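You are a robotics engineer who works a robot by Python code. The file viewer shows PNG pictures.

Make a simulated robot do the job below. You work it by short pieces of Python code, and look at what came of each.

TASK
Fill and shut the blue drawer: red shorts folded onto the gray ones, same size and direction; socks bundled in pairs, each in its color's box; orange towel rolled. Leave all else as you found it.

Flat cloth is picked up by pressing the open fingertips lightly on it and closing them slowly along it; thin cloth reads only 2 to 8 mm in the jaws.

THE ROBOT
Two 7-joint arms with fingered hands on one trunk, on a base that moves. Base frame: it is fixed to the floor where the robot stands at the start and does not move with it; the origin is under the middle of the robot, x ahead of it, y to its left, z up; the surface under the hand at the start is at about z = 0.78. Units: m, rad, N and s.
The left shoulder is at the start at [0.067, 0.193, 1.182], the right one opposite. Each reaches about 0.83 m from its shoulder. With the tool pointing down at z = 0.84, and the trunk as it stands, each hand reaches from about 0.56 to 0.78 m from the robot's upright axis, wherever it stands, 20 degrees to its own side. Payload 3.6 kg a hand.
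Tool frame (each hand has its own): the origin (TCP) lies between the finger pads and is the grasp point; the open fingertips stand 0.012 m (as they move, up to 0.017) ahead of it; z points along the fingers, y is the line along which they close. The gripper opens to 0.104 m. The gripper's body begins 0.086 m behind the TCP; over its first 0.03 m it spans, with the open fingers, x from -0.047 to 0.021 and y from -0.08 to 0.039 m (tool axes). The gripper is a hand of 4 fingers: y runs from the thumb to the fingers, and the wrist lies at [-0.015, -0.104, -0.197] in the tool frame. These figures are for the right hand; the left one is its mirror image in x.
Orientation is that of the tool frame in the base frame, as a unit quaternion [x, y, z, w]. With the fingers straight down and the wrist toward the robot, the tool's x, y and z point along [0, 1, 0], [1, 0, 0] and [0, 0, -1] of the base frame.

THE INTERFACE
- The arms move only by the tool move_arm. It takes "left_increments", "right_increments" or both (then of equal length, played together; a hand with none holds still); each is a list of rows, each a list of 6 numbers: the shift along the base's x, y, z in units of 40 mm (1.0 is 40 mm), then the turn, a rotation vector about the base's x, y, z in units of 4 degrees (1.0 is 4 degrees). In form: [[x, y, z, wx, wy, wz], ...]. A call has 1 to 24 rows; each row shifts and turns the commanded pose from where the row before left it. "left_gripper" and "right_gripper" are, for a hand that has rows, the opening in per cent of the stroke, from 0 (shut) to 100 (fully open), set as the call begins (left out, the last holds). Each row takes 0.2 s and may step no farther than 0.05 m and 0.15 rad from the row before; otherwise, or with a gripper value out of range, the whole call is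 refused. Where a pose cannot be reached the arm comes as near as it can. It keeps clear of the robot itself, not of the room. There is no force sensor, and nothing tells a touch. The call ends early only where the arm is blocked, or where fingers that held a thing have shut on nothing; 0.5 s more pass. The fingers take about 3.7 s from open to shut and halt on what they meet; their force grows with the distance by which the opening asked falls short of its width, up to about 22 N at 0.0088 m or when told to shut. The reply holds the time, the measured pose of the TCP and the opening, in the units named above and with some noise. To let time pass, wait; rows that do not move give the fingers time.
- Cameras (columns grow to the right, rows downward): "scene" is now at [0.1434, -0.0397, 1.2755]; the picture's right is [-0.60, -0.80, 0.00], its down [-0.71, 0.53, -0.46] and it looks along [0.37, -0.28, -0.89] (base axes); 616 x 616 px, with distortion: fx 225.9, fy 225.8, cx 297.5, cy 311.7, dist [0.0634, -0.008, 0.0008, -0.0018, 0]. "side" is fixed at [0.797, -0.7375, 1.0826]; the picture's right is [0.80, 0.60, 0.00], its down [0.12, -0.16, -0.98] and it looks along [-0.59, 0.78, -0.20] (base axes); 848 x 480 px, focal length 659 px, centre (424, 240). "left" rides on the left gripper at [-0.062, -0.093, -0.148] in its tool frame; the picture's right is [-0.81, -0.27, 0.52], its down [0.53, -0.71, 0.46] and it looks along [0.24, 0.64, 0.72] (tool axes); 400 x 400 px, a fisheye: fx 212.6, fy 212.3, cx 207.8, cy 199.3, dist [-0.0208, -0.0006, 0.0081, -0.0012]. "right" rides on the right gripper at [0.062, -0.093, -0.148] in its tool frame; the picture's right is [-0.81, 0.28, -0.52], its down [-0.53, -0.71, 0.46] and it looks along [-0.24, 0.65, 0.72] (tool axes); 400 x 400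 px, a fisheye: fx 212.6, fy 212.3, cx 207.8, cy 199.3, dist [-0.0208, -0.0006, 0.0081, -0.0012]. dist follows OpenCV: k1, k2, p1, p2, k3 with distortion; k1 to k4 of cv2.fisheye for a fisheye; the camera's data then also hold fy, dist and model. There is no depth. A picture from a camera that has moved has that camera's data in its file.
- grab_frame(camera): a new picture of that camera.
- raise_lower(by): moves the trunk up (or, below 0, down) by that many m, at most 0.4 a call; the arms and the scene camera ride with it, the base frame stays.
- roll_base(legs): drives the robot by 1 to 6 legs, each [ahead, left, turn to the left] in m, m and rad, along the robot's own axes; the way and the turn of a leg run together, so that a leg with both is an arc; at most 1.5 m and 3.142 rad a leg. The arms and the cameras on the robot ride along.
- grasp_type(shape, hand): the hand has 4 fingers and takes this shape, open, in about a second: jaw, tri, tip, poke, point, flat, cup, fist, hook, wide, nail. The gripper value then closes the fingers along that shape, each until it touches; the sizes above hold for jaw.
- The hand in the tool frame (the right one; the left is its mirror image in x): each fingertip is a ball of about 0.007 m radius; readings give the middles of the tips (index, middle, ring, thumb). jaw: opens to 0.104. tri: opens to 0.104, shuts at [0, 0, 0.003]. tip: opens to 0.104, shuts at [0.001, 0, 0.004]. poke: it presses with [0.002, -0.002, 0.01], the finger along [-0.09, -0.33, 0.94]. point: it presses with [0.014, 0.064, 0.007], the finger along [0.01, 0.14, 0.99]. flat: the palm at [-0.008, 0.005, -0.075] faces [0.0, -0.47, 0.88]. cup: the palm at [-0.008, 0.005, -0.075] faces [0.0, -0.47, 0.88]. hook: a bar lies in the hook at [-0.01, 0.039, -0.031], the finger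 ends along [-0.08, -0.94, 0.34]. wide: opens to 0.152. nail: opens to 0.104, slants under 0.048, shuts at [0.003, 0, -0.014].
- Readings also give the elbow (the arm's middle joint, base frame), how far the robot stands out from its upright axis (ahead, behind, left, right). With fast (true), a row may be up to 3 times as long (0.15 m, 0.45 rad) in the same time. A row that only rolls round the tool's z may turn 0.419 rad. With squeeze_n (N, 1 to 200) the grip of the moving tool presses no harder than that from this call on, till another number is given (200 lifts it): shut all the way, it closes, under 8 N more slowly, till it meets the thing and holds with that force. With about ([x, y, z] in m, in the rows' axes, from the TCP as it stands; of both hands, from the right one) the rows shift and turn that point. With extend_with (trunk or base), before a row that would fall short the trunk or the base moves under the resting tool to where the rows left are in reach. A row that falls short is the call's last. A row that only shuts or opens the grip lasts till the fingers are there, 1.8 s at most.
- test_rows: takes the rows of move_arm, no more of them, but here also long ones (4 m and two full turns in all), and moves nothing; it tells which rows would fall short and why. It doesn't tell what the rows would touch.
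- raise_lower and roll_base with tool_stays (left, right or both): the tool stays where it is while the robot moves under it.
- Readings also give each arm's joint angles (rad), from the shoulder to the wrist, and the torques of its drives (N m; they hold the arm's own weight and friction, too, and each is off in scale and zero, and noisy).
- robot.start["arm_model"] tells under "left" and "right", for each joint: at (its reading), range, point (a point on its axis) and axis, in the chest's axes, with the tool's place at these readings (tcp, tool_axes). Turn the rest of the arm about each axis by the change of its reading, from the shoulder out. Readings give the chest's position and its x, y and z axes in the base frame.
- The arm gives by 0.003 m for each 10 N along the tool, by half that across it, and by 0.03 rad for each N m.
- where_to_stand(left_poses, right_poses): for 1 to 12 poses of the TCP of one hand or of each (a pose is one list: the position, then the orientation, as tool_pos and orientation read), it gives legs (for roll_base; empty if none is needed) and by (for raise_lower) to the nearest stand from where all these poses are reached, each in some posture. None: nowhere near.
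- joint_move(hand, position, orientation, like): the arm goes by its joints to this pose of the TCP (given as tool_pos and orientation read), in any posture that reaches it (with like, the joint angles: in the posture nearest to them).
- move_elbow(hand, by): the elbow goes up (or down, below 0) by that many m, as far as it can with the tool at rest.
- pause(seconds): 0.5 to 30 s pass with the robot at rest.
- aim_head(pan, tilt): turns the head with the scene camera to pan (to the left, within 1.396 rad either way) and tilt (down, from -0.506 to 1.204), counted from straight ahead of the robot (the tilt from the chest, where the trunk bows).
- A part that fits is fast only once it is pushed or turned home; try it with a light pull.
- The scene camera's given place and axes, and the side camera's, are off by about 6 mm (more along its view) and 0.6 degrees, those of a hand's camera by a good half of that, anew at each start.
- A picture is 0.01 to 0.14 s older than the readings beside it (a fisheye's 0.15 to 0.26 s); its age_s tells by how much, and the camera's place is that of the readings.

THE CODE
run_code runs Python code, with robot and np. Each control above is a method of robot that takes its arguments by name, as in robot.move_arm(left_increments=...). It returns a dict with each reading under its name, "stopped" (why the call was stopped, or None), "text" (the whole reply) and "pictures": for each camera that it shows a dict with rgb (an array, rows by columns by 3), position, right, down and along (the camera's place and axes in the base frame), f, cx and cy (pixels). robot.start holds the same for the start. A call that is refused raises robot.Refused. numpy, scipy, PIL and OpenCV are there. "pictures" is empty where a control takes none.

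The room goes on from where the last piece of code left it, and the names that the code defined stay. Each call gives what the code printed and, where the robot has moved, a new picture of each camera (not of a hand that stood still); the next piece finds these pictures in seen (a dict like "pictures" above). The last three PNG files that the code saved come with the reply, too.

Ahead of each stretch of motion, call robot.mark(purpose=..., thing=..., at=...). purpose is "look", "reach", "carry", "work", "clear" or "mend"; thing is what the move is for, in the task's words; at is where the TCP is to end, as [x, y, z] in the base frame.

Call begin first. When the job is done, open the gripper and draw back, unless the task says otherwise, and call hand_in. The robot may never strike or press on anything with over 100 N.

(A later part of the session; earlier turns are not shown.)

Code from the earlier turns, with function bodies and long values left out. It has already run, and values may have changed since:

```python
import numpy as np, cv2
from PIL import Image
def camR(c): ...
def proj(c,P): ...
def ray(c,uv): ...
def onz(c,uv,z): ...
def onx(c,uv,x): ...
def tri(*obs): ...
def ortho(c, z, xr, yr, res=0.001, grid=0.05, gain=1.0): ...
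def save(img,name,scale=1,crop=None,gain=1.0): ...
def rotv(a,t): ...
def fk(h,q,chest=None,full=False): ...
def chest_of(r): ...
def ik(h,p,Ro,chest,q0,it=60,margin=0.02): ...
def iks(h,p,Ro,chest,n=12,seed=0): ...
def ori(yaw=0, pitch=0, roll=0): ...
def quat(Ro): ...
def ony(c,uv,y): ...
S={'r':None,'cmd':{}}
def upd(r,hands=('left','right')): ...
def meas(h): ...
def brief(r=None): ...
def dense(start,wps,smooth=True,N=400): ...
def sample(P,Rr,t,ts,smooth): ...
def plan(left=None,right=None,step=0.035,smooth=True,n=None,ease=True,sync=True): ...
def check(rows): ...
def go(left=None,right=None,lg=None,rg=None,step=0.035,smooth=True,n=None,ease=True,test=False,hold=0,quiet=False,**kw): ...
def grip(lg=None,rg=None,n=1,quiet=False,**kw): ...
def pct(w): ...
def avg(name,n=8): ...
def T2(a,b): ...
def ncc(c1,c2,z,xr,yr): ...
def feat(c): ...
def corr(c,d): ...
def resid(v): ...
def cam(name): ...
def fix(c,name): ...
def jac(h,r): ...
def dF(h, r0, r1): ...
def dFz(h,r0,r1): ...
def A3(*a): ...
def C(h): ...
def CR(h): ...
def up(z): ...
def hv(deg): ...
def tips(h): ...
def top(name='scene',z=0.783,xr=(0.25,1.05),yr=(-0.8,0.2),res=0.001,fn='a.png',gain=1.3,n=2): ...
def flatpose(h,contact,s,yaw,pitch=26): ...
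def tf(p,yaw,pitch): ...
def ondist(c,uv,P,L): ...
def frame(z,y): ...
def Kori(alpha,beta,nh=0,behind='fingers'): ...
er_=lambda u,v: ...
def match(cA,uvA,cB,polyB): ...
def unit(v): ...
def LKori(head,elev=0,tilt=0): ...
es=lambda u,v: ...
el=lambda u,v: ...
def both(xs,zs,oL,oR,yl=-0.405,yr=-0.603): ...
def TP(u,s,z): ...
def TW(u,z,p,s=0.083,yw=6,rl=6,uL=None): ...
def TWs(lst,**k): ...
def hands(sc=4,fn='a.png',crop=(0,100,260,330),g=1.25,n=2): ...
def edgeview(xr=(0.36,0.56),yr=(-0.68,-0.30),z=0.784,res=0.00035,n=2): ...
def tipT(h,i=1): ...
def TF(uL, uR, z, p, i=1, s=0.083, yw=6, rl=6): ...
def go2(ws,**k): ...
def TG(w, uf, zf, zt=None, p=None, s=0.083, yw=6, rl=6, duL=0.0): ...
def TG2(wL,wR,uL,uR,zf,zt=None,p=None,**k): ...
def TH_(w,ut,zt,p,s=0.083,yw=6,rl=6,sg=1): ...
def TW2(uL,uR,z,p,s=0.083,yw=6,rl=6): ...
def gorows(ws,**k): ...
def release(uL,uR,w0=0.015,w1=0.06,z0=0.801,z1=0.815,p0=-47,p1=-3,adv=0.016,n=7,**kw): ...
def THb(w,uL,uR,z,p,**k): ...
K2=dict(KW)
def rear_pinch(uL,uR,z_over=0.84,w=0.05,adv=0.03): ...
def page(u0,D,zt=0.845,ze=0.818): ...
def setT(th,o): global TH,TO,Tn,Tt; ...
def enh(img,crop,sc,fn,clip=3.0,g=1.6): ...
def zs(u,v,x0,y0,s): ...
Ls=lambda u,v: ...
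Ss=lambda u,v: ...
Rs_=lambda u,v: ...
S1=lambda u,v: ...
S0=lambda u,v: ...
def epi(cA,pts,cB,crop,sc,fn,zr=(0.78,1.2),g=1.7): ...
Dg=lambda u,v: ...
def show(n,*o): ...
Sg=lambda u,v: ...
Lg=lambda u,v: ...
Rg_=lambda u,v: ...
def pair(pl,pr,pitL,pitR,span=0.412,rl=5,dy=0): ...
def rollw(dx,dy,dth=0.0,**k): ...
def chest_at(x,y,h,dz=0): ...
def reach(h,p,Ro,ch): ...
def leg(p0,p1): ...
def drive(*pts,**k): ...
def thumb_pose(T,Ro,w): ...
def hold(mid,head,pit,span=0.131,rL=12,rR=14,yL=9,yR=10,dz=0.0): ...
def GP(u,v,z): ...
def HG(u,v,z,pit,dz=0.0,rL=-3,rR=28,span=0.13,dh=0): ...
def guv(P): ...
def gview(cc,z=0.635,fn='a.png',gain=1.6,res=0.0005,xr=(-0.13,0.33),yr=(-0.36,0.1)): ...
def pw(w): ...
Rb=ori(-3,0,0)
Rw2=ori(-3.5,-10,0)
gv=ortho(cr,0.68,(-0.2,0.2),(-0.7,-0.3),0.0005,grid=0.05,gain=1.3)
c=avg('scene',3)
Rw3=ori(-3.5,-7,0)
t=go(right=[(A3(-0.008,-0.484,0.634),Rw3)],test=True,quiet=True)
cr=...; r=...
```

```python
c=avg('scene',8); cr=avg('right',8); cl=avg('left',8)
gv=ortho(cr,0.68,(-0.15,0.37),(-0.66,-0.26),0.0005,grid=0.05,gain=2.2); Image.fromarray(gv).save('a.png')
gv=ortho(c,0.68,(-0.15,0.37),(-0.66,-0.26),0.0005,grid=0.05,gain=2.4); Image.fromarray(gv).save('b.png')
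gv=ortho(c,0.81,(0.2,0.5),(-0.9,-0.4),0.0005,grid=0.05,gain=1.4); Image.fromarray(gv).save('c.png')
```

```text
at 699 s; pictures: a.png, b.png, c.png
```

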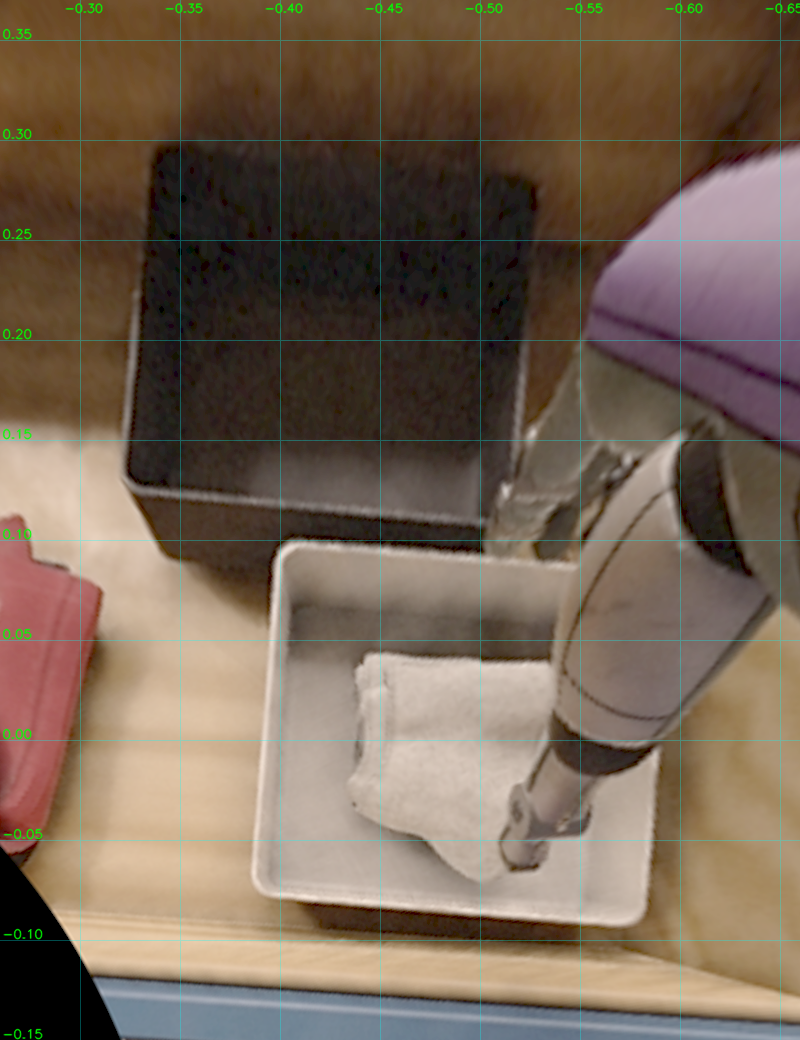

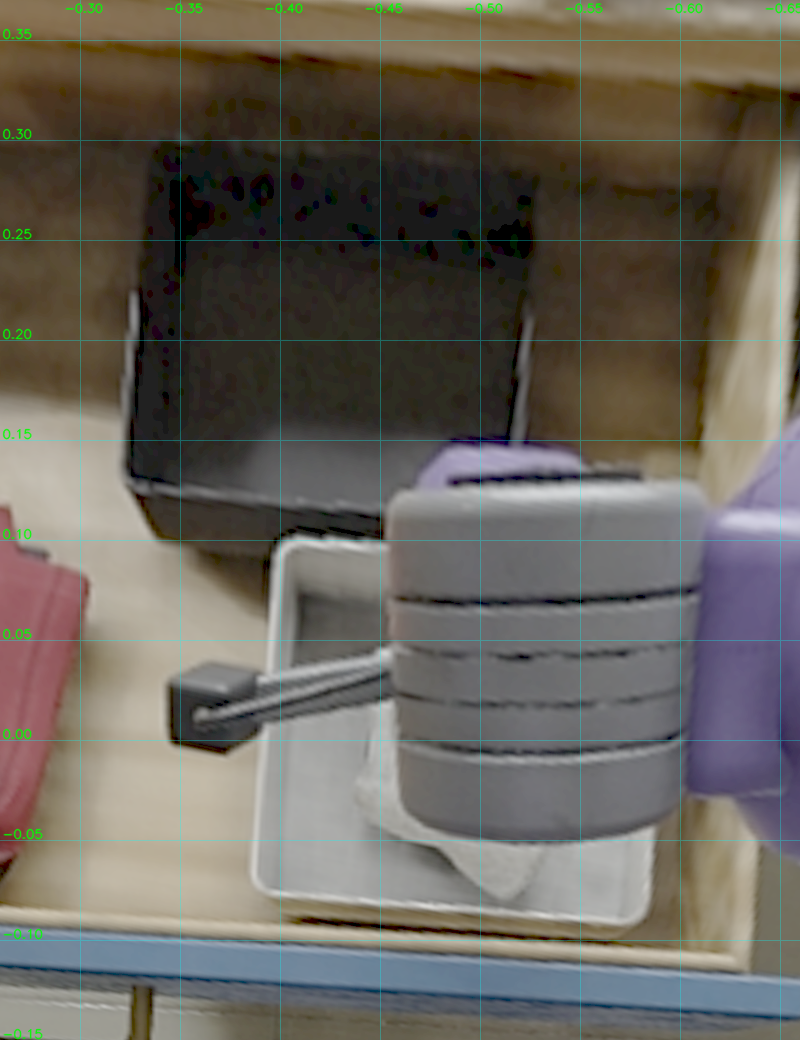

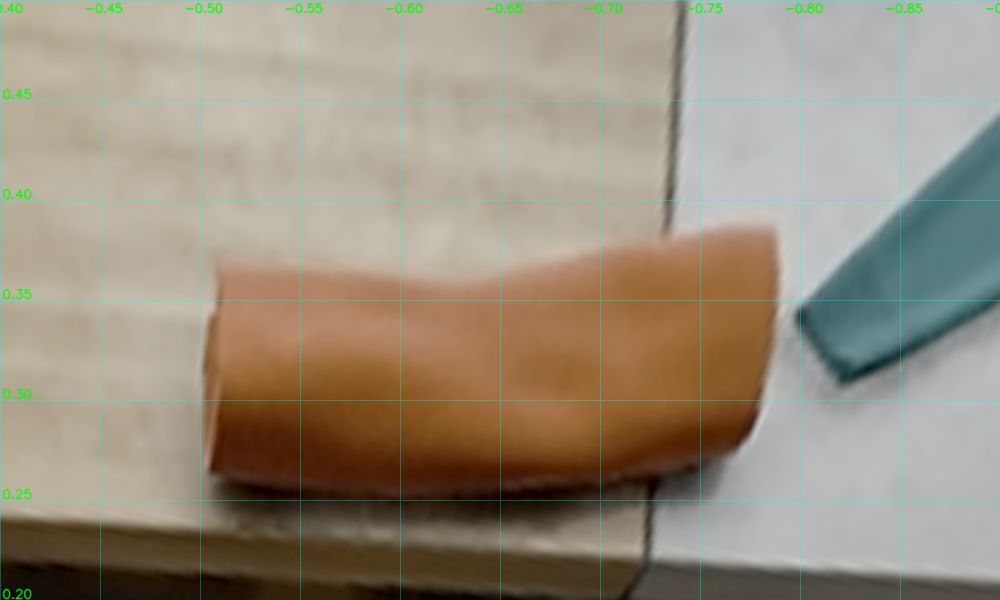

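```python
Rb2=ori(-6,1,0)
W=[[(A3(0.21,-0.32,0.875),ori(-6,3,0)),(A3(0.05,-0.56,0.835),ori(-2,-4,3))],
   [(A3(0.20,-0.41,0.81),ori(-6,2,0)),(A3(0.20,-0.69,0.875),ori(4,3,8))],
   [(A3(0.198,-0.43,0.73),Rb2),(A3(0.31,-0.725,0.875),ori(8,3,10))]]
robot.mark(purpose='carry',thing='black socks',at=[0.198,-0.43,0.634])
t=go2(W,test=True,quiet=True)
if 'every row' in t['text']:
    r=go2(W,rg=pw(0.118),step=0.035,quiet=True); brief(r)
    cl=avg('left',6); cr=avg('right',6)
    gv=ortho(cl,0.68,(0.05,0.37),(-0.6,-0.26),0.0004,grid=0.05,gain=2.5); Image.fromarray(gv).save('a.png')
    gv=ortho(cr,0.803,(0.2,0.45),(-0.85,-0.45),0.0004,grid=0.05,gain=1.2); Image.fromarray(gv).save('b.png')
else: print(t['text'])
```

```text
rows 13 every row is in reach
left fingertips at the last pose, as now bent (base frame): [[0.21, -0.437, 0.726], [0.211, -0.42, 0.726], [0.207, -0.402, 0.729], [0.173, -0.428, 0.727]]
right fingertips at the last pose, as now bent (base frame): [[0.365, -0.711, 0.875], [0.367, -0.727, 0.872], [0.369, -0.743, 0.873], [0.254, -0.732, 0.87]]
t=702.5 stopped=None base=[-0.3525, -0.4396, -0.194] chest=[-0.2887, -0.4532, 1.1177]
   left [0.1978, -0.4292, 0.7297] [0.744, 0.668, 0.007, 0.007] w 0.0182 q [1.656, 0.721, -1.578, 1.895, 0.447, -1.264, 1.475] tq [13.33, 2.17, 7.17, 3.51, -0.76, 0.08, 0.22]
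   right [0.3101, -0.7246, 0.8756] [0.655, 0.75, 0.078, -0.048] w 0.1162 q [1.906, 0.621, -1.302, 1.164, 1.37, -0.901, 0.236] tq [19.68, 1.01, 6.95, 1.45, -0.04, 0.85, 0.03]
at 702 s; pictures: scene, right, left, side, a.png, b.png
```

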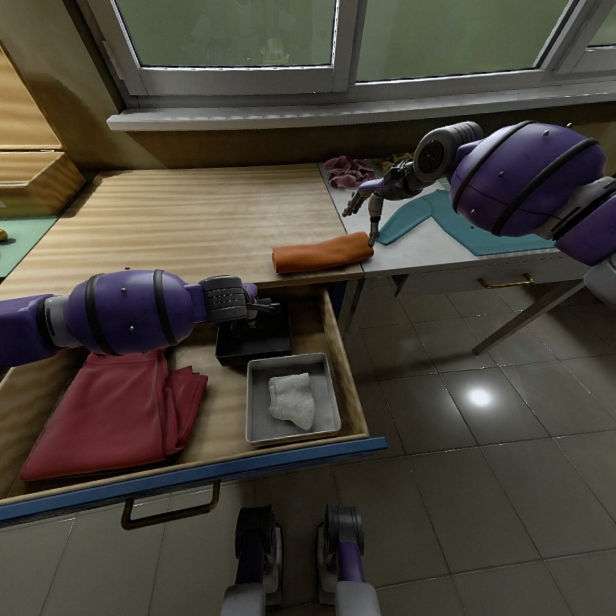

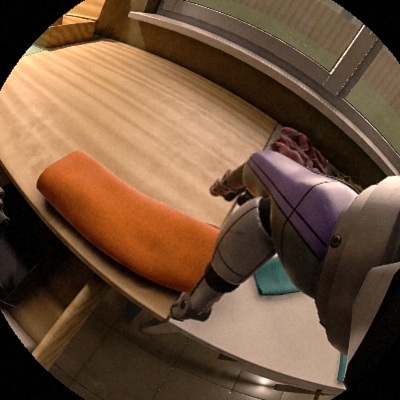

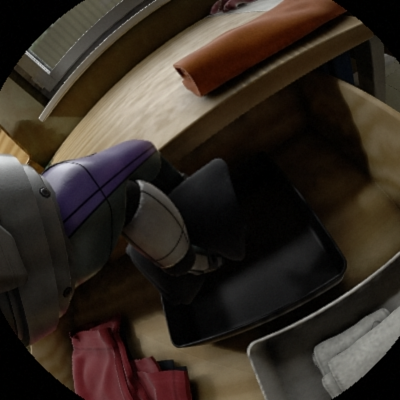

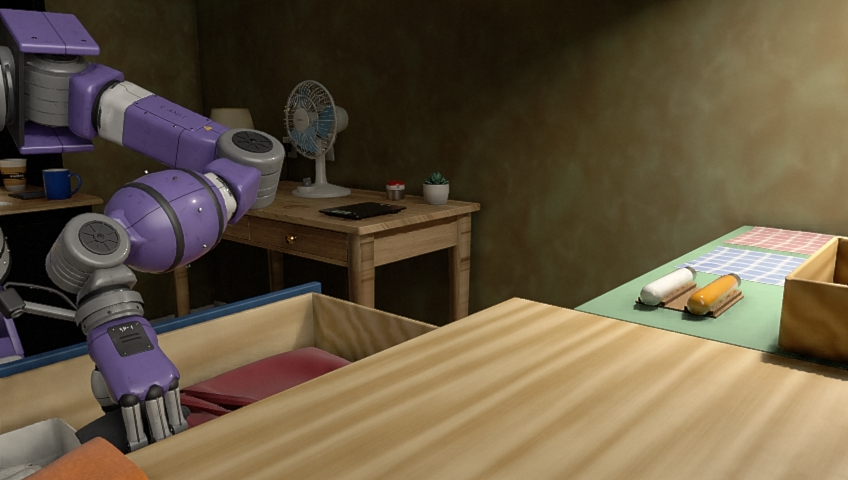

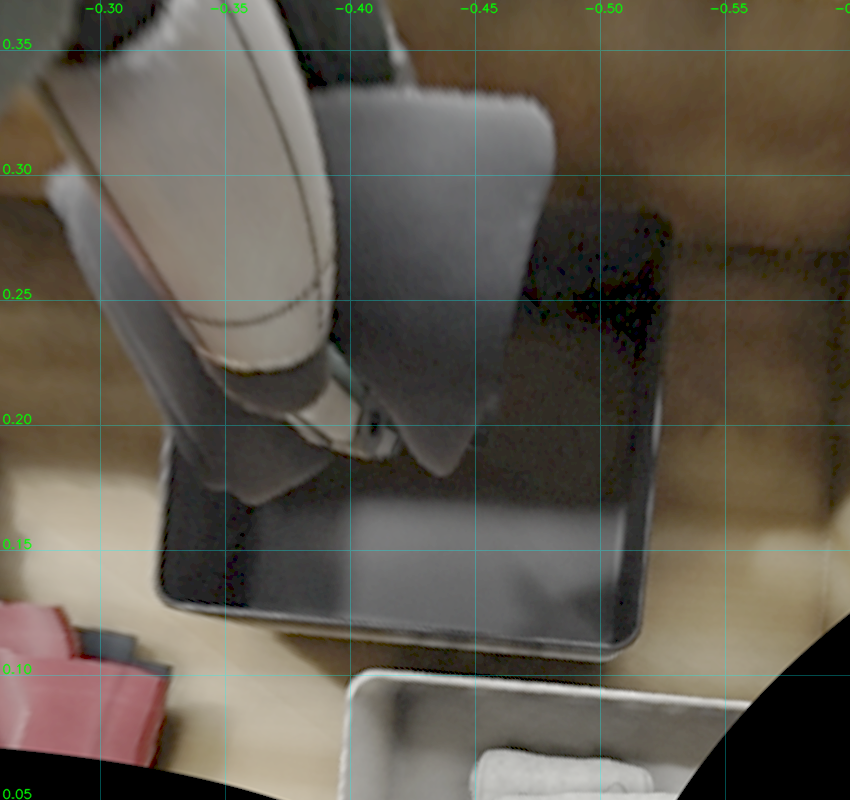

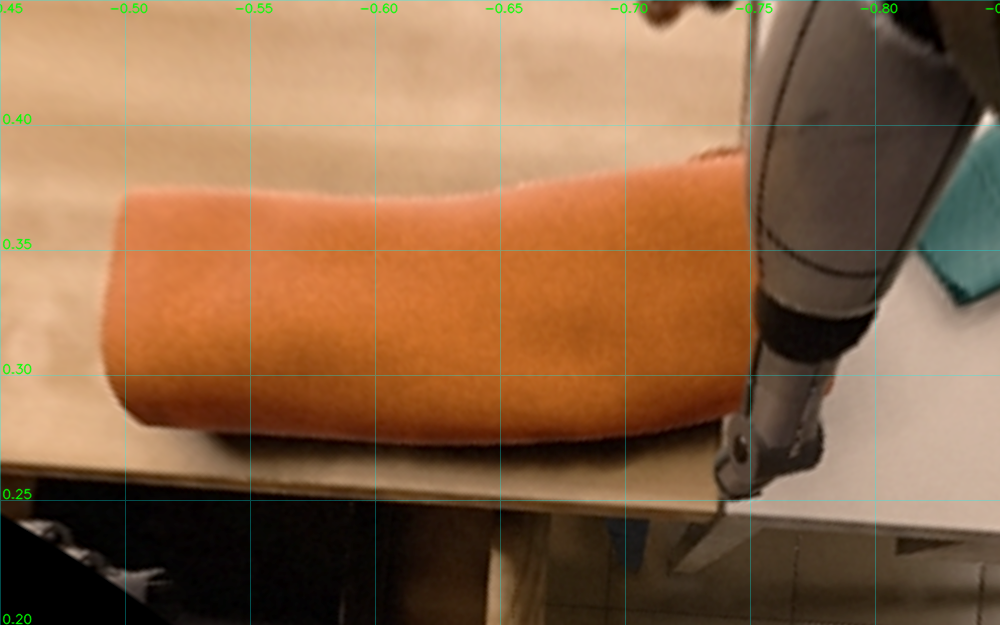

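```python
Rb3=ori(-6,0,0)
r=go(left=[(A3(0.2,-0.43,0.633),Rb3)],step=0.022,quiet=True)
robot.mark(purpose='clear',thing='black socks',at=[0.19,-0.435,0.76])
r=go(left=[(A3(0.2,-0.43,0.638),Rb3)],n=7,lg=pw(0.09),quiet=True); print(r['left_width'])
r=go(left=[(A3(0.199,-0.43,0.69),Rb3),(A3(0.185,-0.435,0.765),ori(-7,2,0))],step=0.02,quiet=True); brief(r)
cl=avg('left',10); enh(cl,(140,150,360,370),4.5,'a.png',clip=3,g=2.0)
c=avg('scene',8); enh(c,(190,270,360,460),5,'b.png',clip=3,g=2.0)
```

```text
0.0858
t=708.0 stopped=None base=[-0.3525, -0.4397, -0.194] chest=[-0.2885, -0.4533, 1.1173]
   left [0.1847, -0.4344, 0.7647] [0.748, 0.663, 0.011, 0.012] w 0.0931 q [1.702, 0.744, -1.555, 2.009, 0.482, -1.349, 1.477] tq [13.28, 1.17, 7.23, 2.84, -0.69, 0.02, 0.15]
   right [0.3098, -0.7247, 0.8753] [0.655, 0.75, 0.078, -0.047] w 0.1162 q [1.906, 0.625, -1.304, 1.171, 1.365, -0.899, 0.244] tq [19.79, 0.97, 7.23, 1.08, 0.01, 0.79, 0.03]
at 708 s; pictures: scene, left, side, a.png, b.png
```

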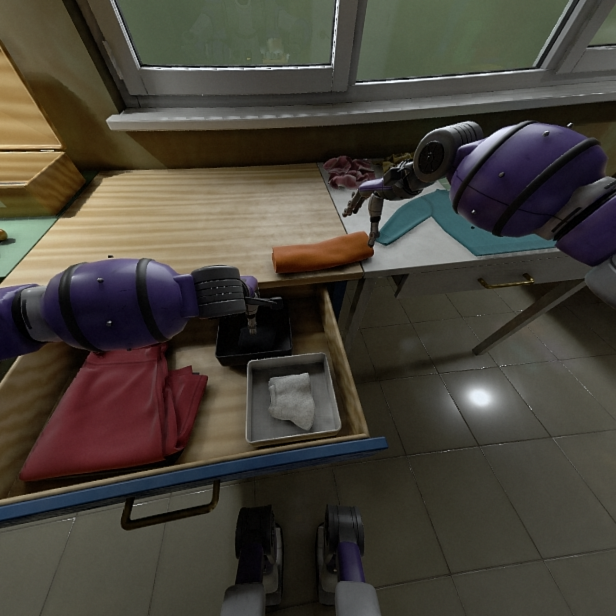

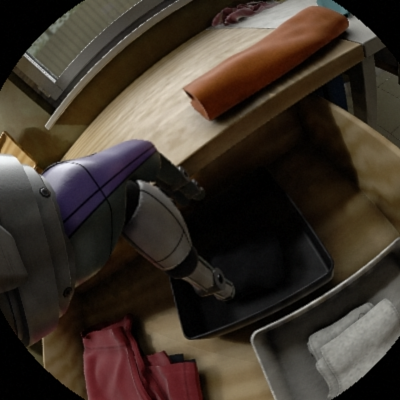

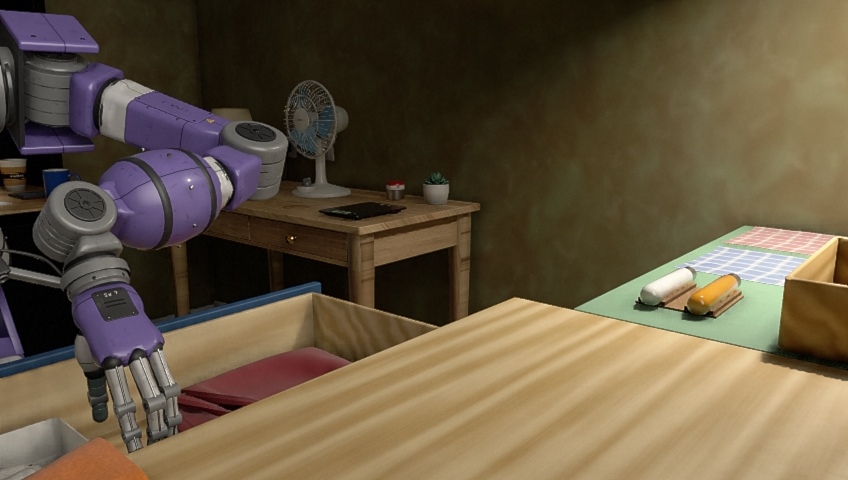

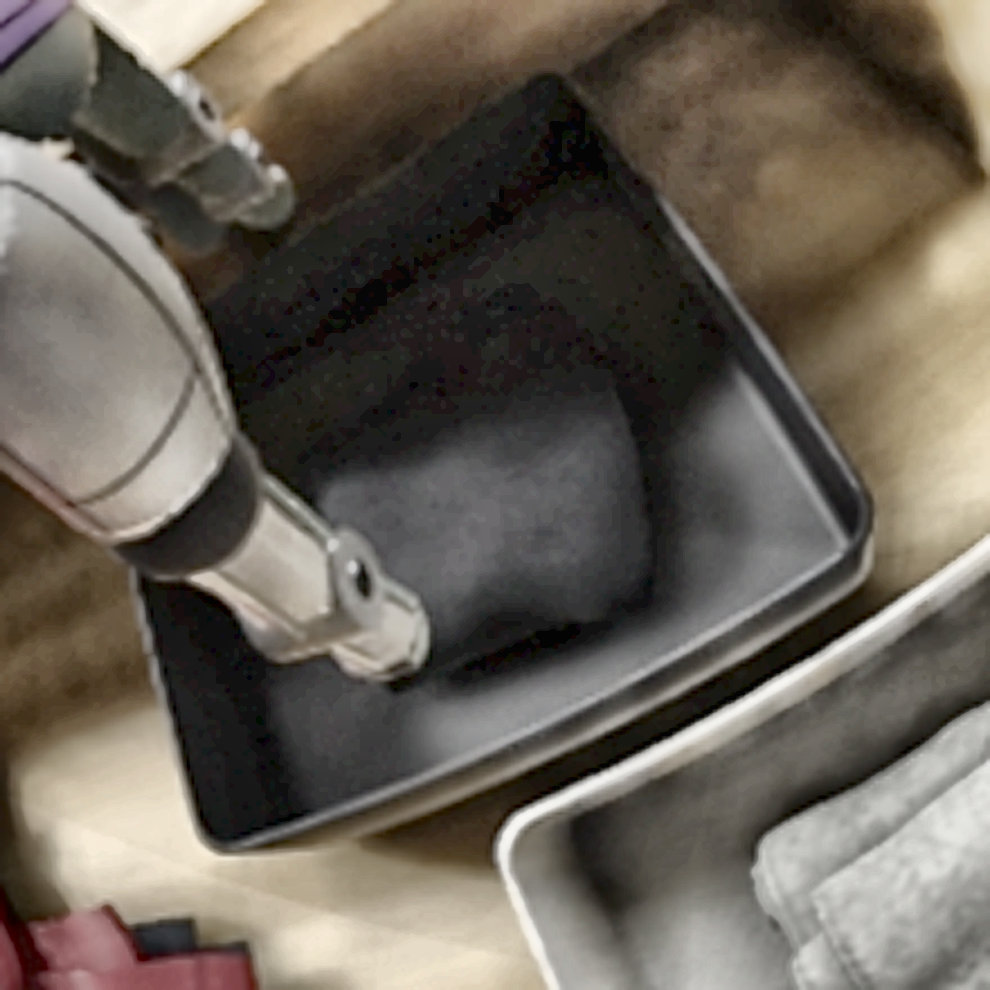

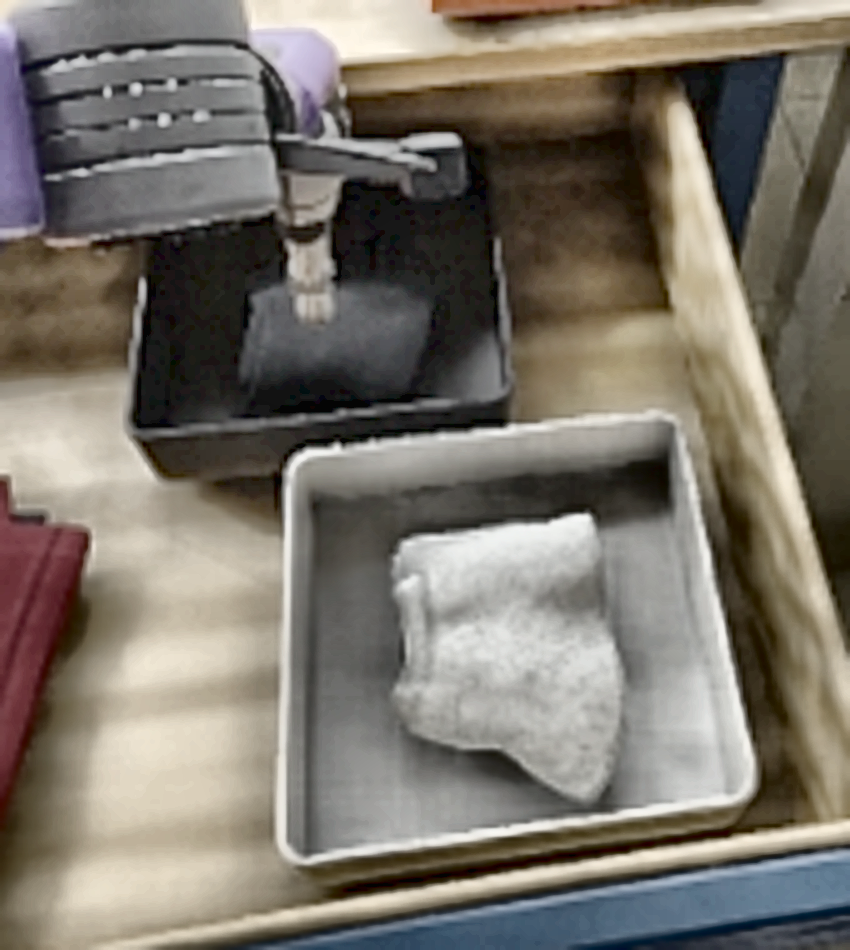

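```python
cl=avg('left',16); cr=avg('right',12); c=avg('scene',12)
enh(cl,(170,60,260,135),11,'a.png',clip=3,g=1.6)
enh(cl,(290,280,400,400),8,'b.png',clip=3,g=1.6)
enh(c,(260,220,390,285),8,'c.png',clip=2,g=1.4)
```

```text
at 708 s; pictures: a.png, b.png, c.png
```

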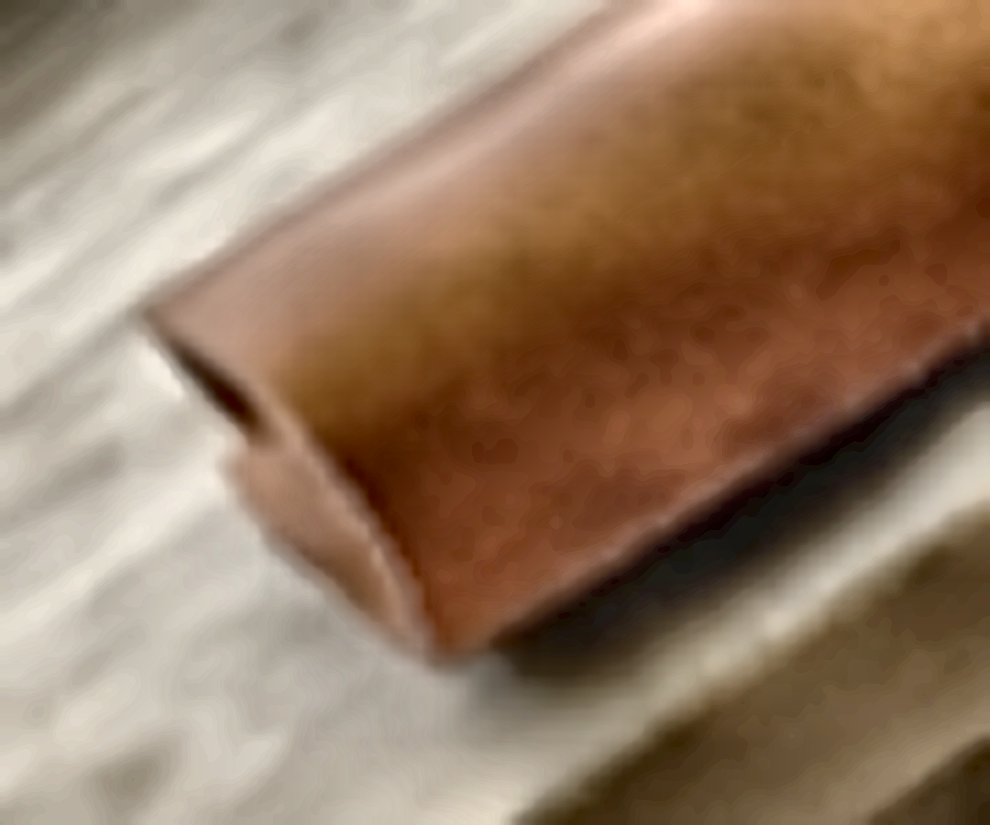

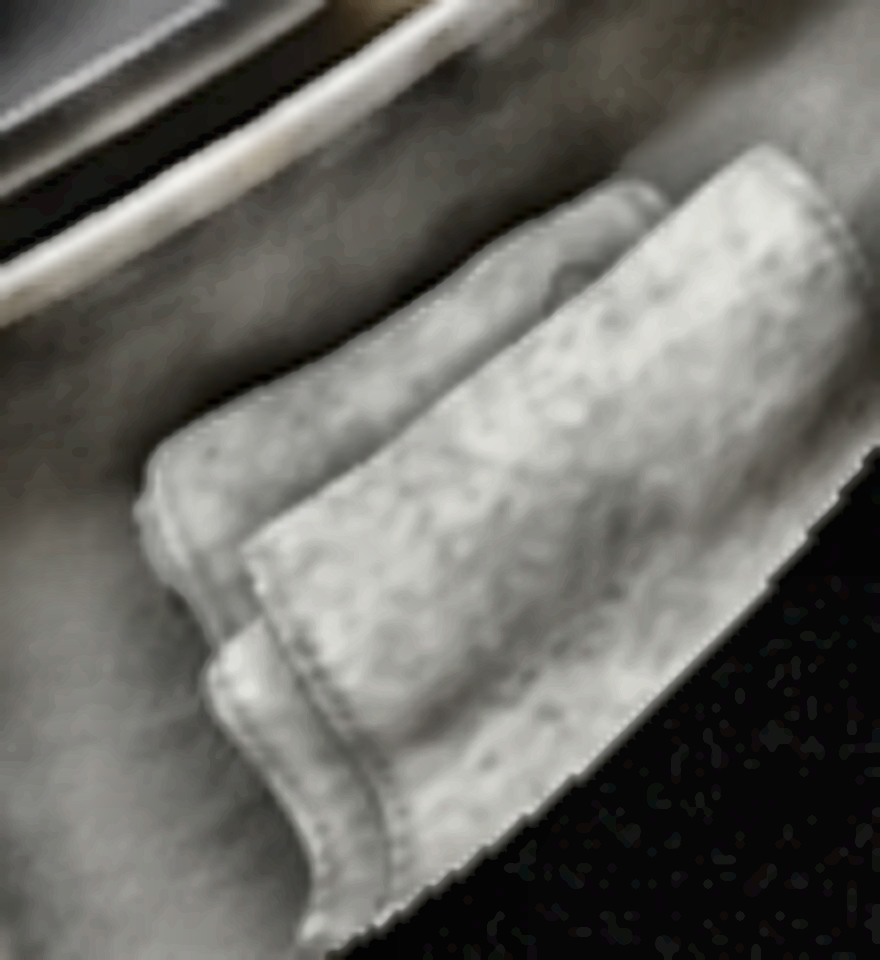

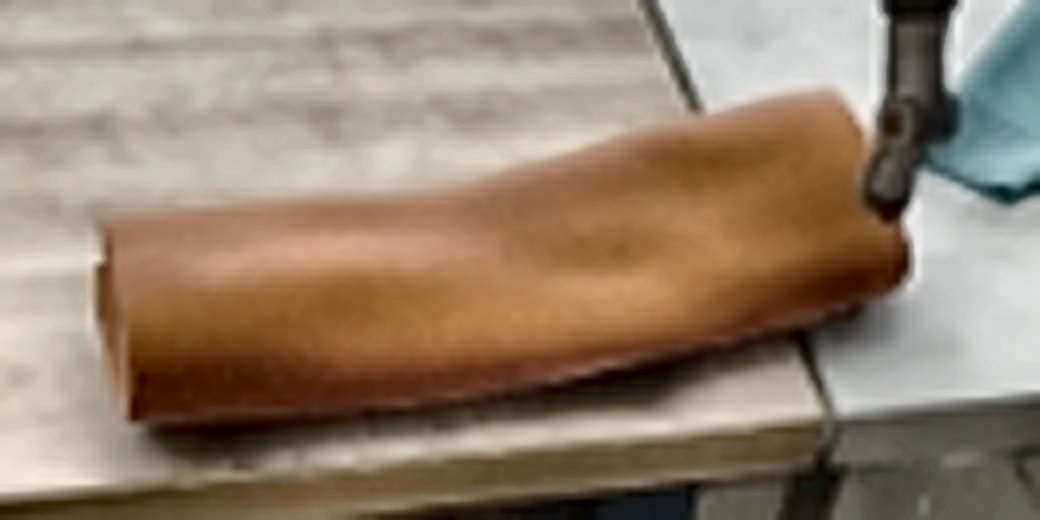

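```python
setT(3,(0.328,-0.634))
g0=TG2(0.118,0.118,0.0665,0.0665,0.7895,0.7895,**K2)
pre=[(p+up(0.06),Ro) for p,Ro in g0]
W=[[(A3(0.19,-0.46,0.84),ori(-7,3,-4)),(A3(0.318,-0.718,0.872),ori(9,2,10))],
   [(A3(0.28,-0.535,0.875),ori(-6,2,-9)),(A3(0.326,-0.712,0.866),ori(10,1,10))],pre,g0]
print([np.round(p,3) for p,_ in g0])
robot.mark(purpose='reach',thing='orange towel',at=list(g0[0][0]))
t=go2(W,test=True,quiet=True)
if 'every row' in t['text']:
    r=go2(W[:3],lg=pw(0.118),step=0.033,quiet=True); brief(r)
    cl=avg('left',4); cr=avg('right',4)
    gv=ortho(cl,0.803,(0.2,0.45),(-0.85,-0.45),0.0004,grid=0.05,gain=1.4); Image.fromarray(gv).save('a.png')
else: print(t['text'])
```

```text
[array([ 0.323, -0.56 ,  0.794]), array([ 0.331, -0.708,  0.794])]
rows 10 every row is in reach
left fingertips at the last pose, as now bent (base frame): [[0.372, -0.571, 0.79], [0.376, -0.554, 0.789], [0.378, -0.538, 0.79], [0.271, -0.556, 0.79]]
right fingertips at the last pose, as now bent (base frame): [[0.39, -0.69, 0.795], [0.398, -0.706, 0.794], [0.402, -0.722, 0.795], [0.266, -0.719, 0.796]]
t=710.1 stopped=None base=[-0.3525, -0.4396, -0.194] chest=[-0.2888, -0.4532, 1.1181]
   left [0.3234, -0.56, 0.8549] [0.735, 0.672, -0.058, 0.067] w 0.1203 q [1.897, 0.325, -1.391, 1.286, 0.796, -1.152, 1.206] tq [17.61, 0.14, 6.71, 2.55, -0.63, 0.41, 0.21]
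   right [0.3307, -0.7083, 0.8543] [0.633, 0.769, 0.062, -0.061] w 0.1162 q [1.899, 0.475, -1.288, 0.93, 1.443, -0.915, 0.047] tq [20.85, 0.46, 5.89, 1.51, 0.14, 0.7, 0.04]
at 710 s; pictures: scene, right, left, side, a.png
```

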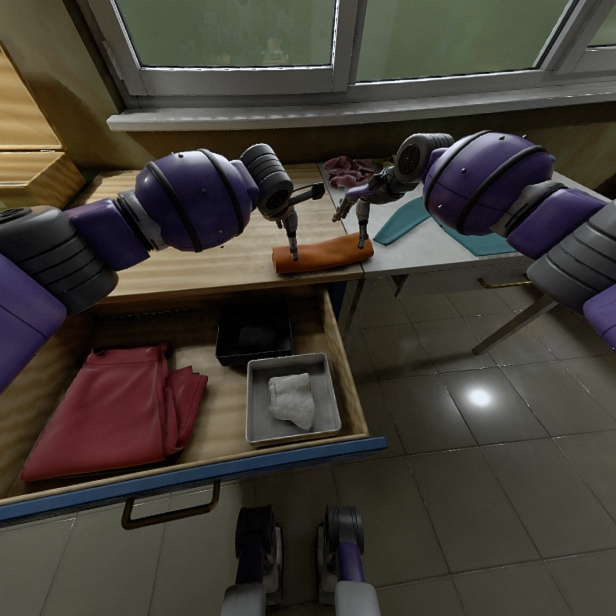

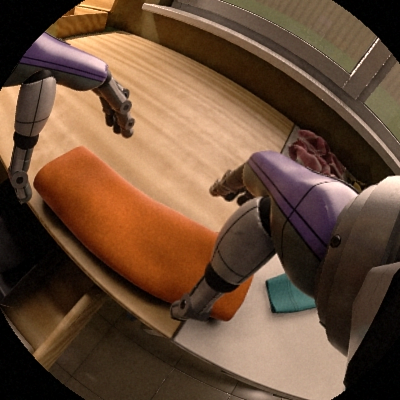

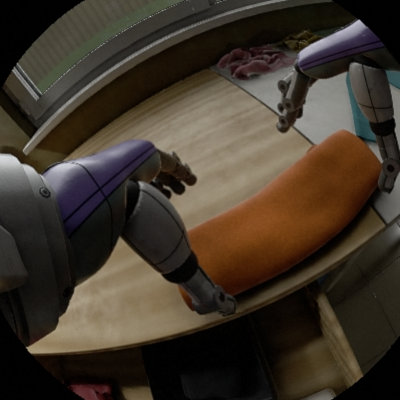

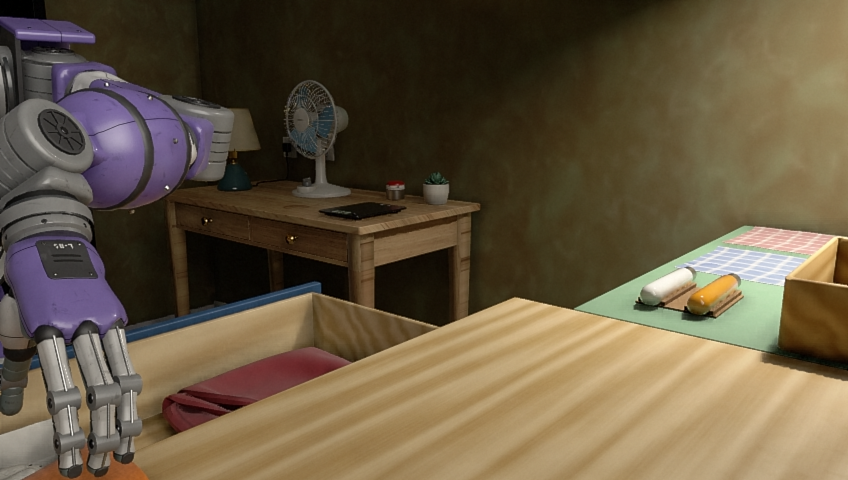

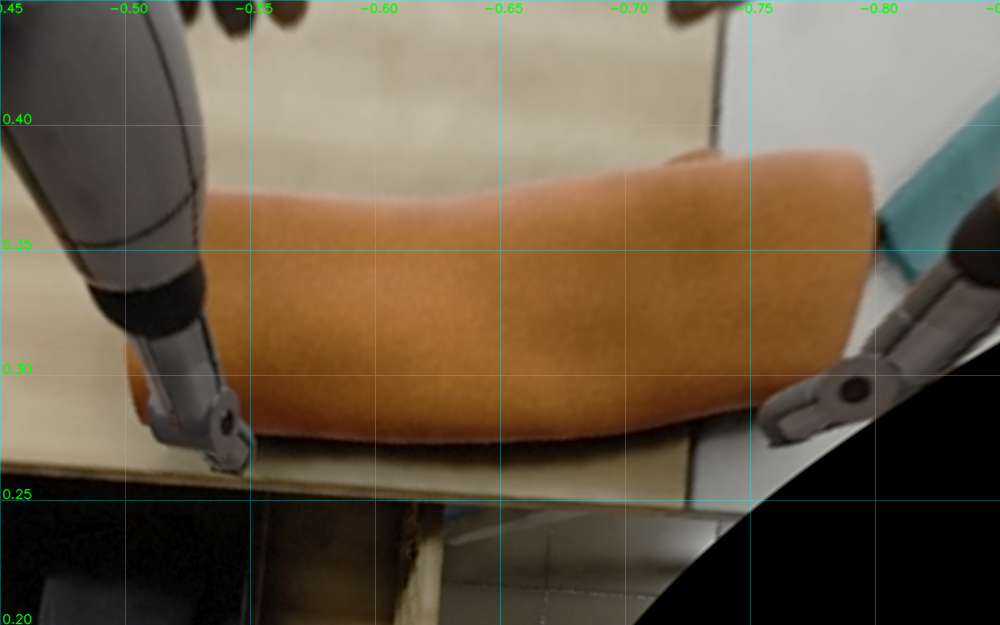

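```python
r=go2([g0],step=0.02,quiet=True)
robot.mark(purpose='work',thing='orange towel',at=list(g0[0][0]))
g1=[(p+up(0.0015),Ro) for p,Ro in g0]
r=go2([g1],n=8,lg=pw(0.044),rg=pw(0.044),squeeze_n=5,quiet=True); print(r['left_width'],r['right_width'])
if max(r['left_width'],r['right_width'])>0.048:
    r=go2([g1],n=3,quiet=True); print(r['left_width'],r['right_width'])
brief(r); print(tips('left'),tips('right'))
cl=avg('left',4); cr=avg('right',4)
save(cl['rgb'],'a.png',scale=2.4,gain=1.4); save(cr['rgb'],'b.png',scale=2.4,gain=1.2)
```

```text
0.0326 0.032
t=714.7 stopped=None base=[-0.3525, -0.4397, -0.194] chest=[-0.2888, -0.4532, 1.1181]
   left [0.3232, -0.56, 0.795] [0.735, 0.673, -0.056, 0.068] w 0.0326 q [1.796, 0.3, -1.41, 1.218, 0.705, -1.054, 1.227] tq [17.86, 0.01, 6.64, 2.96, -0.43, 0.21, 0.18]
   right [0.3308, -0.7076, 0.796] [0.633, 0.769, 0.062, -0.062] w 0.032 q [1.801, 0.428, -1.267, 0.838, 1.435, -0.826, -0.033] tq [20.71, 1.28, 5.39, 1.67, 0.07, 0.49, -0.04]
[[ 0.3432 -0.5676  0.792 ]
 [ 0.3429 -0.5518  0.79  ]
 [ 0.3405 -0.5339  0.7897]
 [ 0.2934 -0.5585  0.7915]] [[ 0.3491 -0.6968  0.7933]
 [ 0.352  -0.7137  0.791 ]
 [ 0.3512 -0.7321  0.7913]
 [ 0.3007 -0.712   0.7929]]
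at 715 s; pictures: scene, right, left, side, a.png, b.png
```

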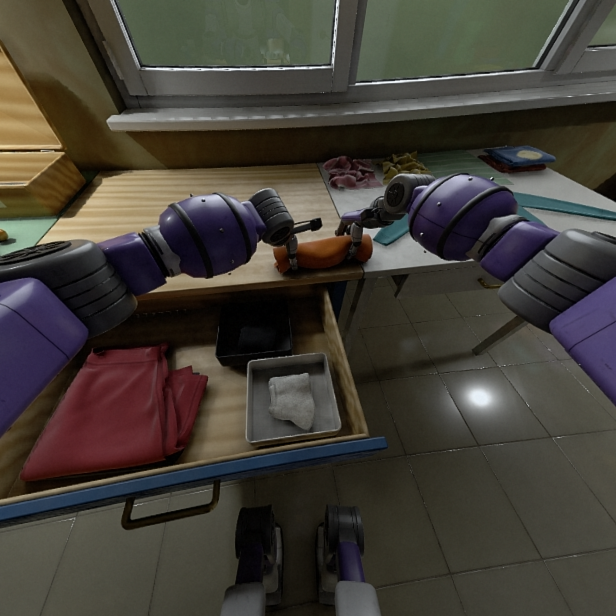

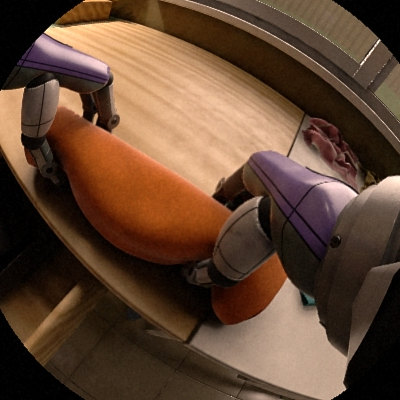

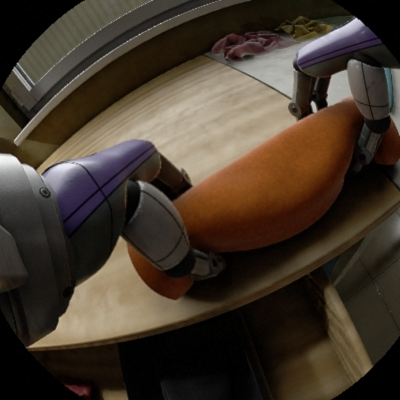

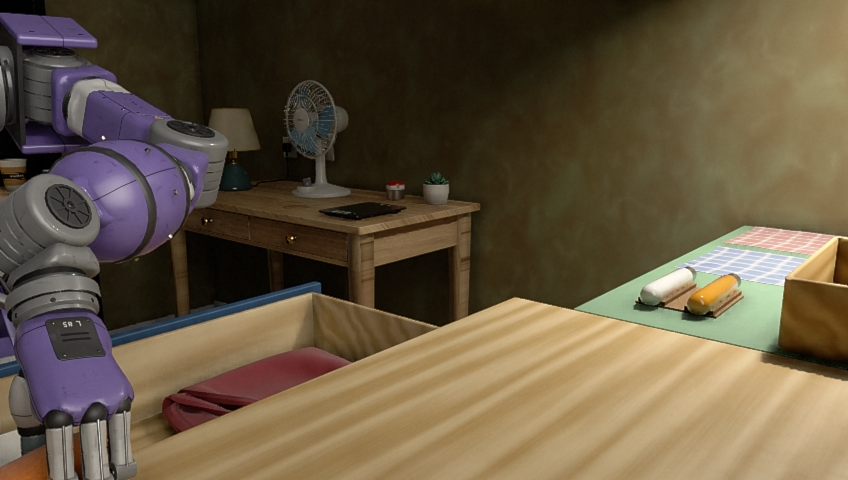

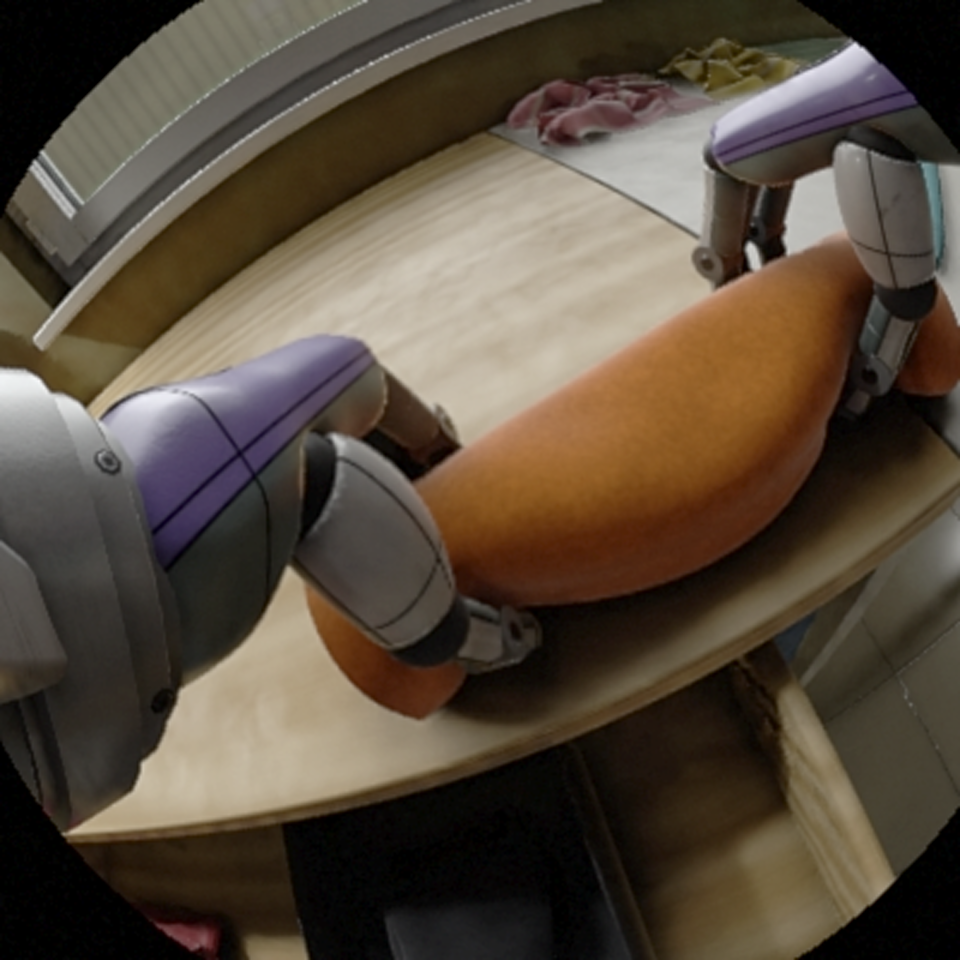

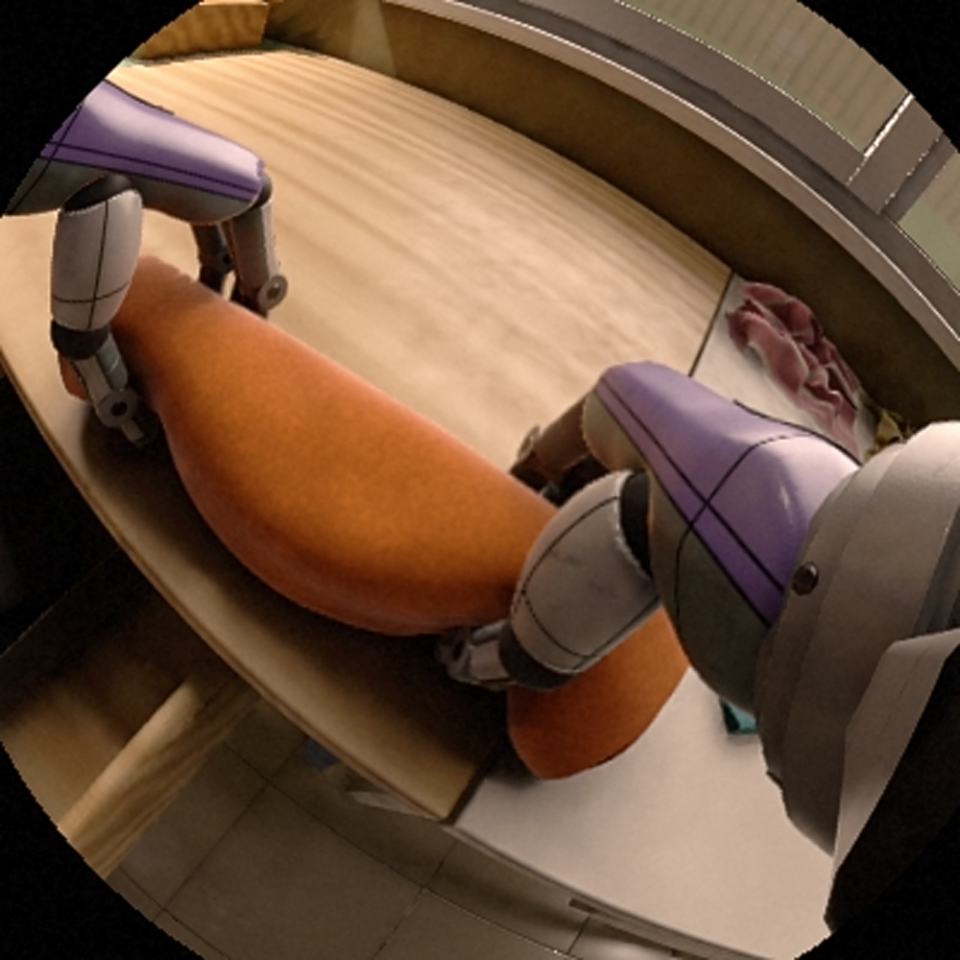

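```python
def TWp(x,y,z,head,pit,k=1.0):
    m=A3(x,y,z); n=hv(head+90)
    return [(m+0.074*n,ori(head-8+3*k,pit,-10+4*k)),(m-0.074*n,ori(head+8+3*k,pit,10+4*k))]
W=[TWp(0.32,-0.63,0.85,2,0,0.1),TWp(0.24,-0.558,0.875,-9.5,4)]
robot.mark(purpose='carry',thing='orange towel',at=[0.283,-0.14,0.64])
t=go2(W,test=True,quiet=True)
if 'every row' in t['text']:
    r=go2(W,step=0.025,quiet=True); brief(r)
    cl=avg('left',3); cr=avg('right',3); c=avg('scene',4)
    save(cl['rgb'],'a.png',scale=2.2,gain=1.4); enh(c,(220,190,400,320),5,'b.png',clip=2,g=1.4)
else: print(t['text'])
```

```text
rows 6 every row is in reach
left fingertips at the last pose, as now bent (base frame): [[0.272, -0.495, 0.873], [0.274, -0.479, 0.871], [0.274, -0.461, 0.872], [0.224, -0.478, 0.87]]
right fingertips at the last pose, as now bent (base frame): [[0.248, -0.624, 0.874], [0.248, -0.64, 0.87], [0.243, -0.658, 0.869], [0.198, -0.629, 0.87]]
t=717.0 stopped=None base=[-0.3525, -0.4397, -0.194] chest=[-0.2886, -0.4534, 1.1182]
   left [0.2521, -0.4851, 0.8743] [0.788, 0.613, -0.021, 0.061] w 0.0218 q [1.888, 0.667, -1.401, 1.822, 0.78, -1.229, 1.204] tq [15.63, 0.41, 7.96, 2.12, -0.7, 0.24, 0.19]
   right [0.2276, -0.631, 0.8748] [0.694, 0.709, 0.11, -0.064] w 0.023 q [1.861, 0.754, -1.37, 1.766, 0.976, -0.972, 0.976] tq [17.63, 0.63, 8.46, 0.66, -0.26, 0.68, -0.05]
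at 717 s; pictures: scene, right, left, side, a.png, b.png
```

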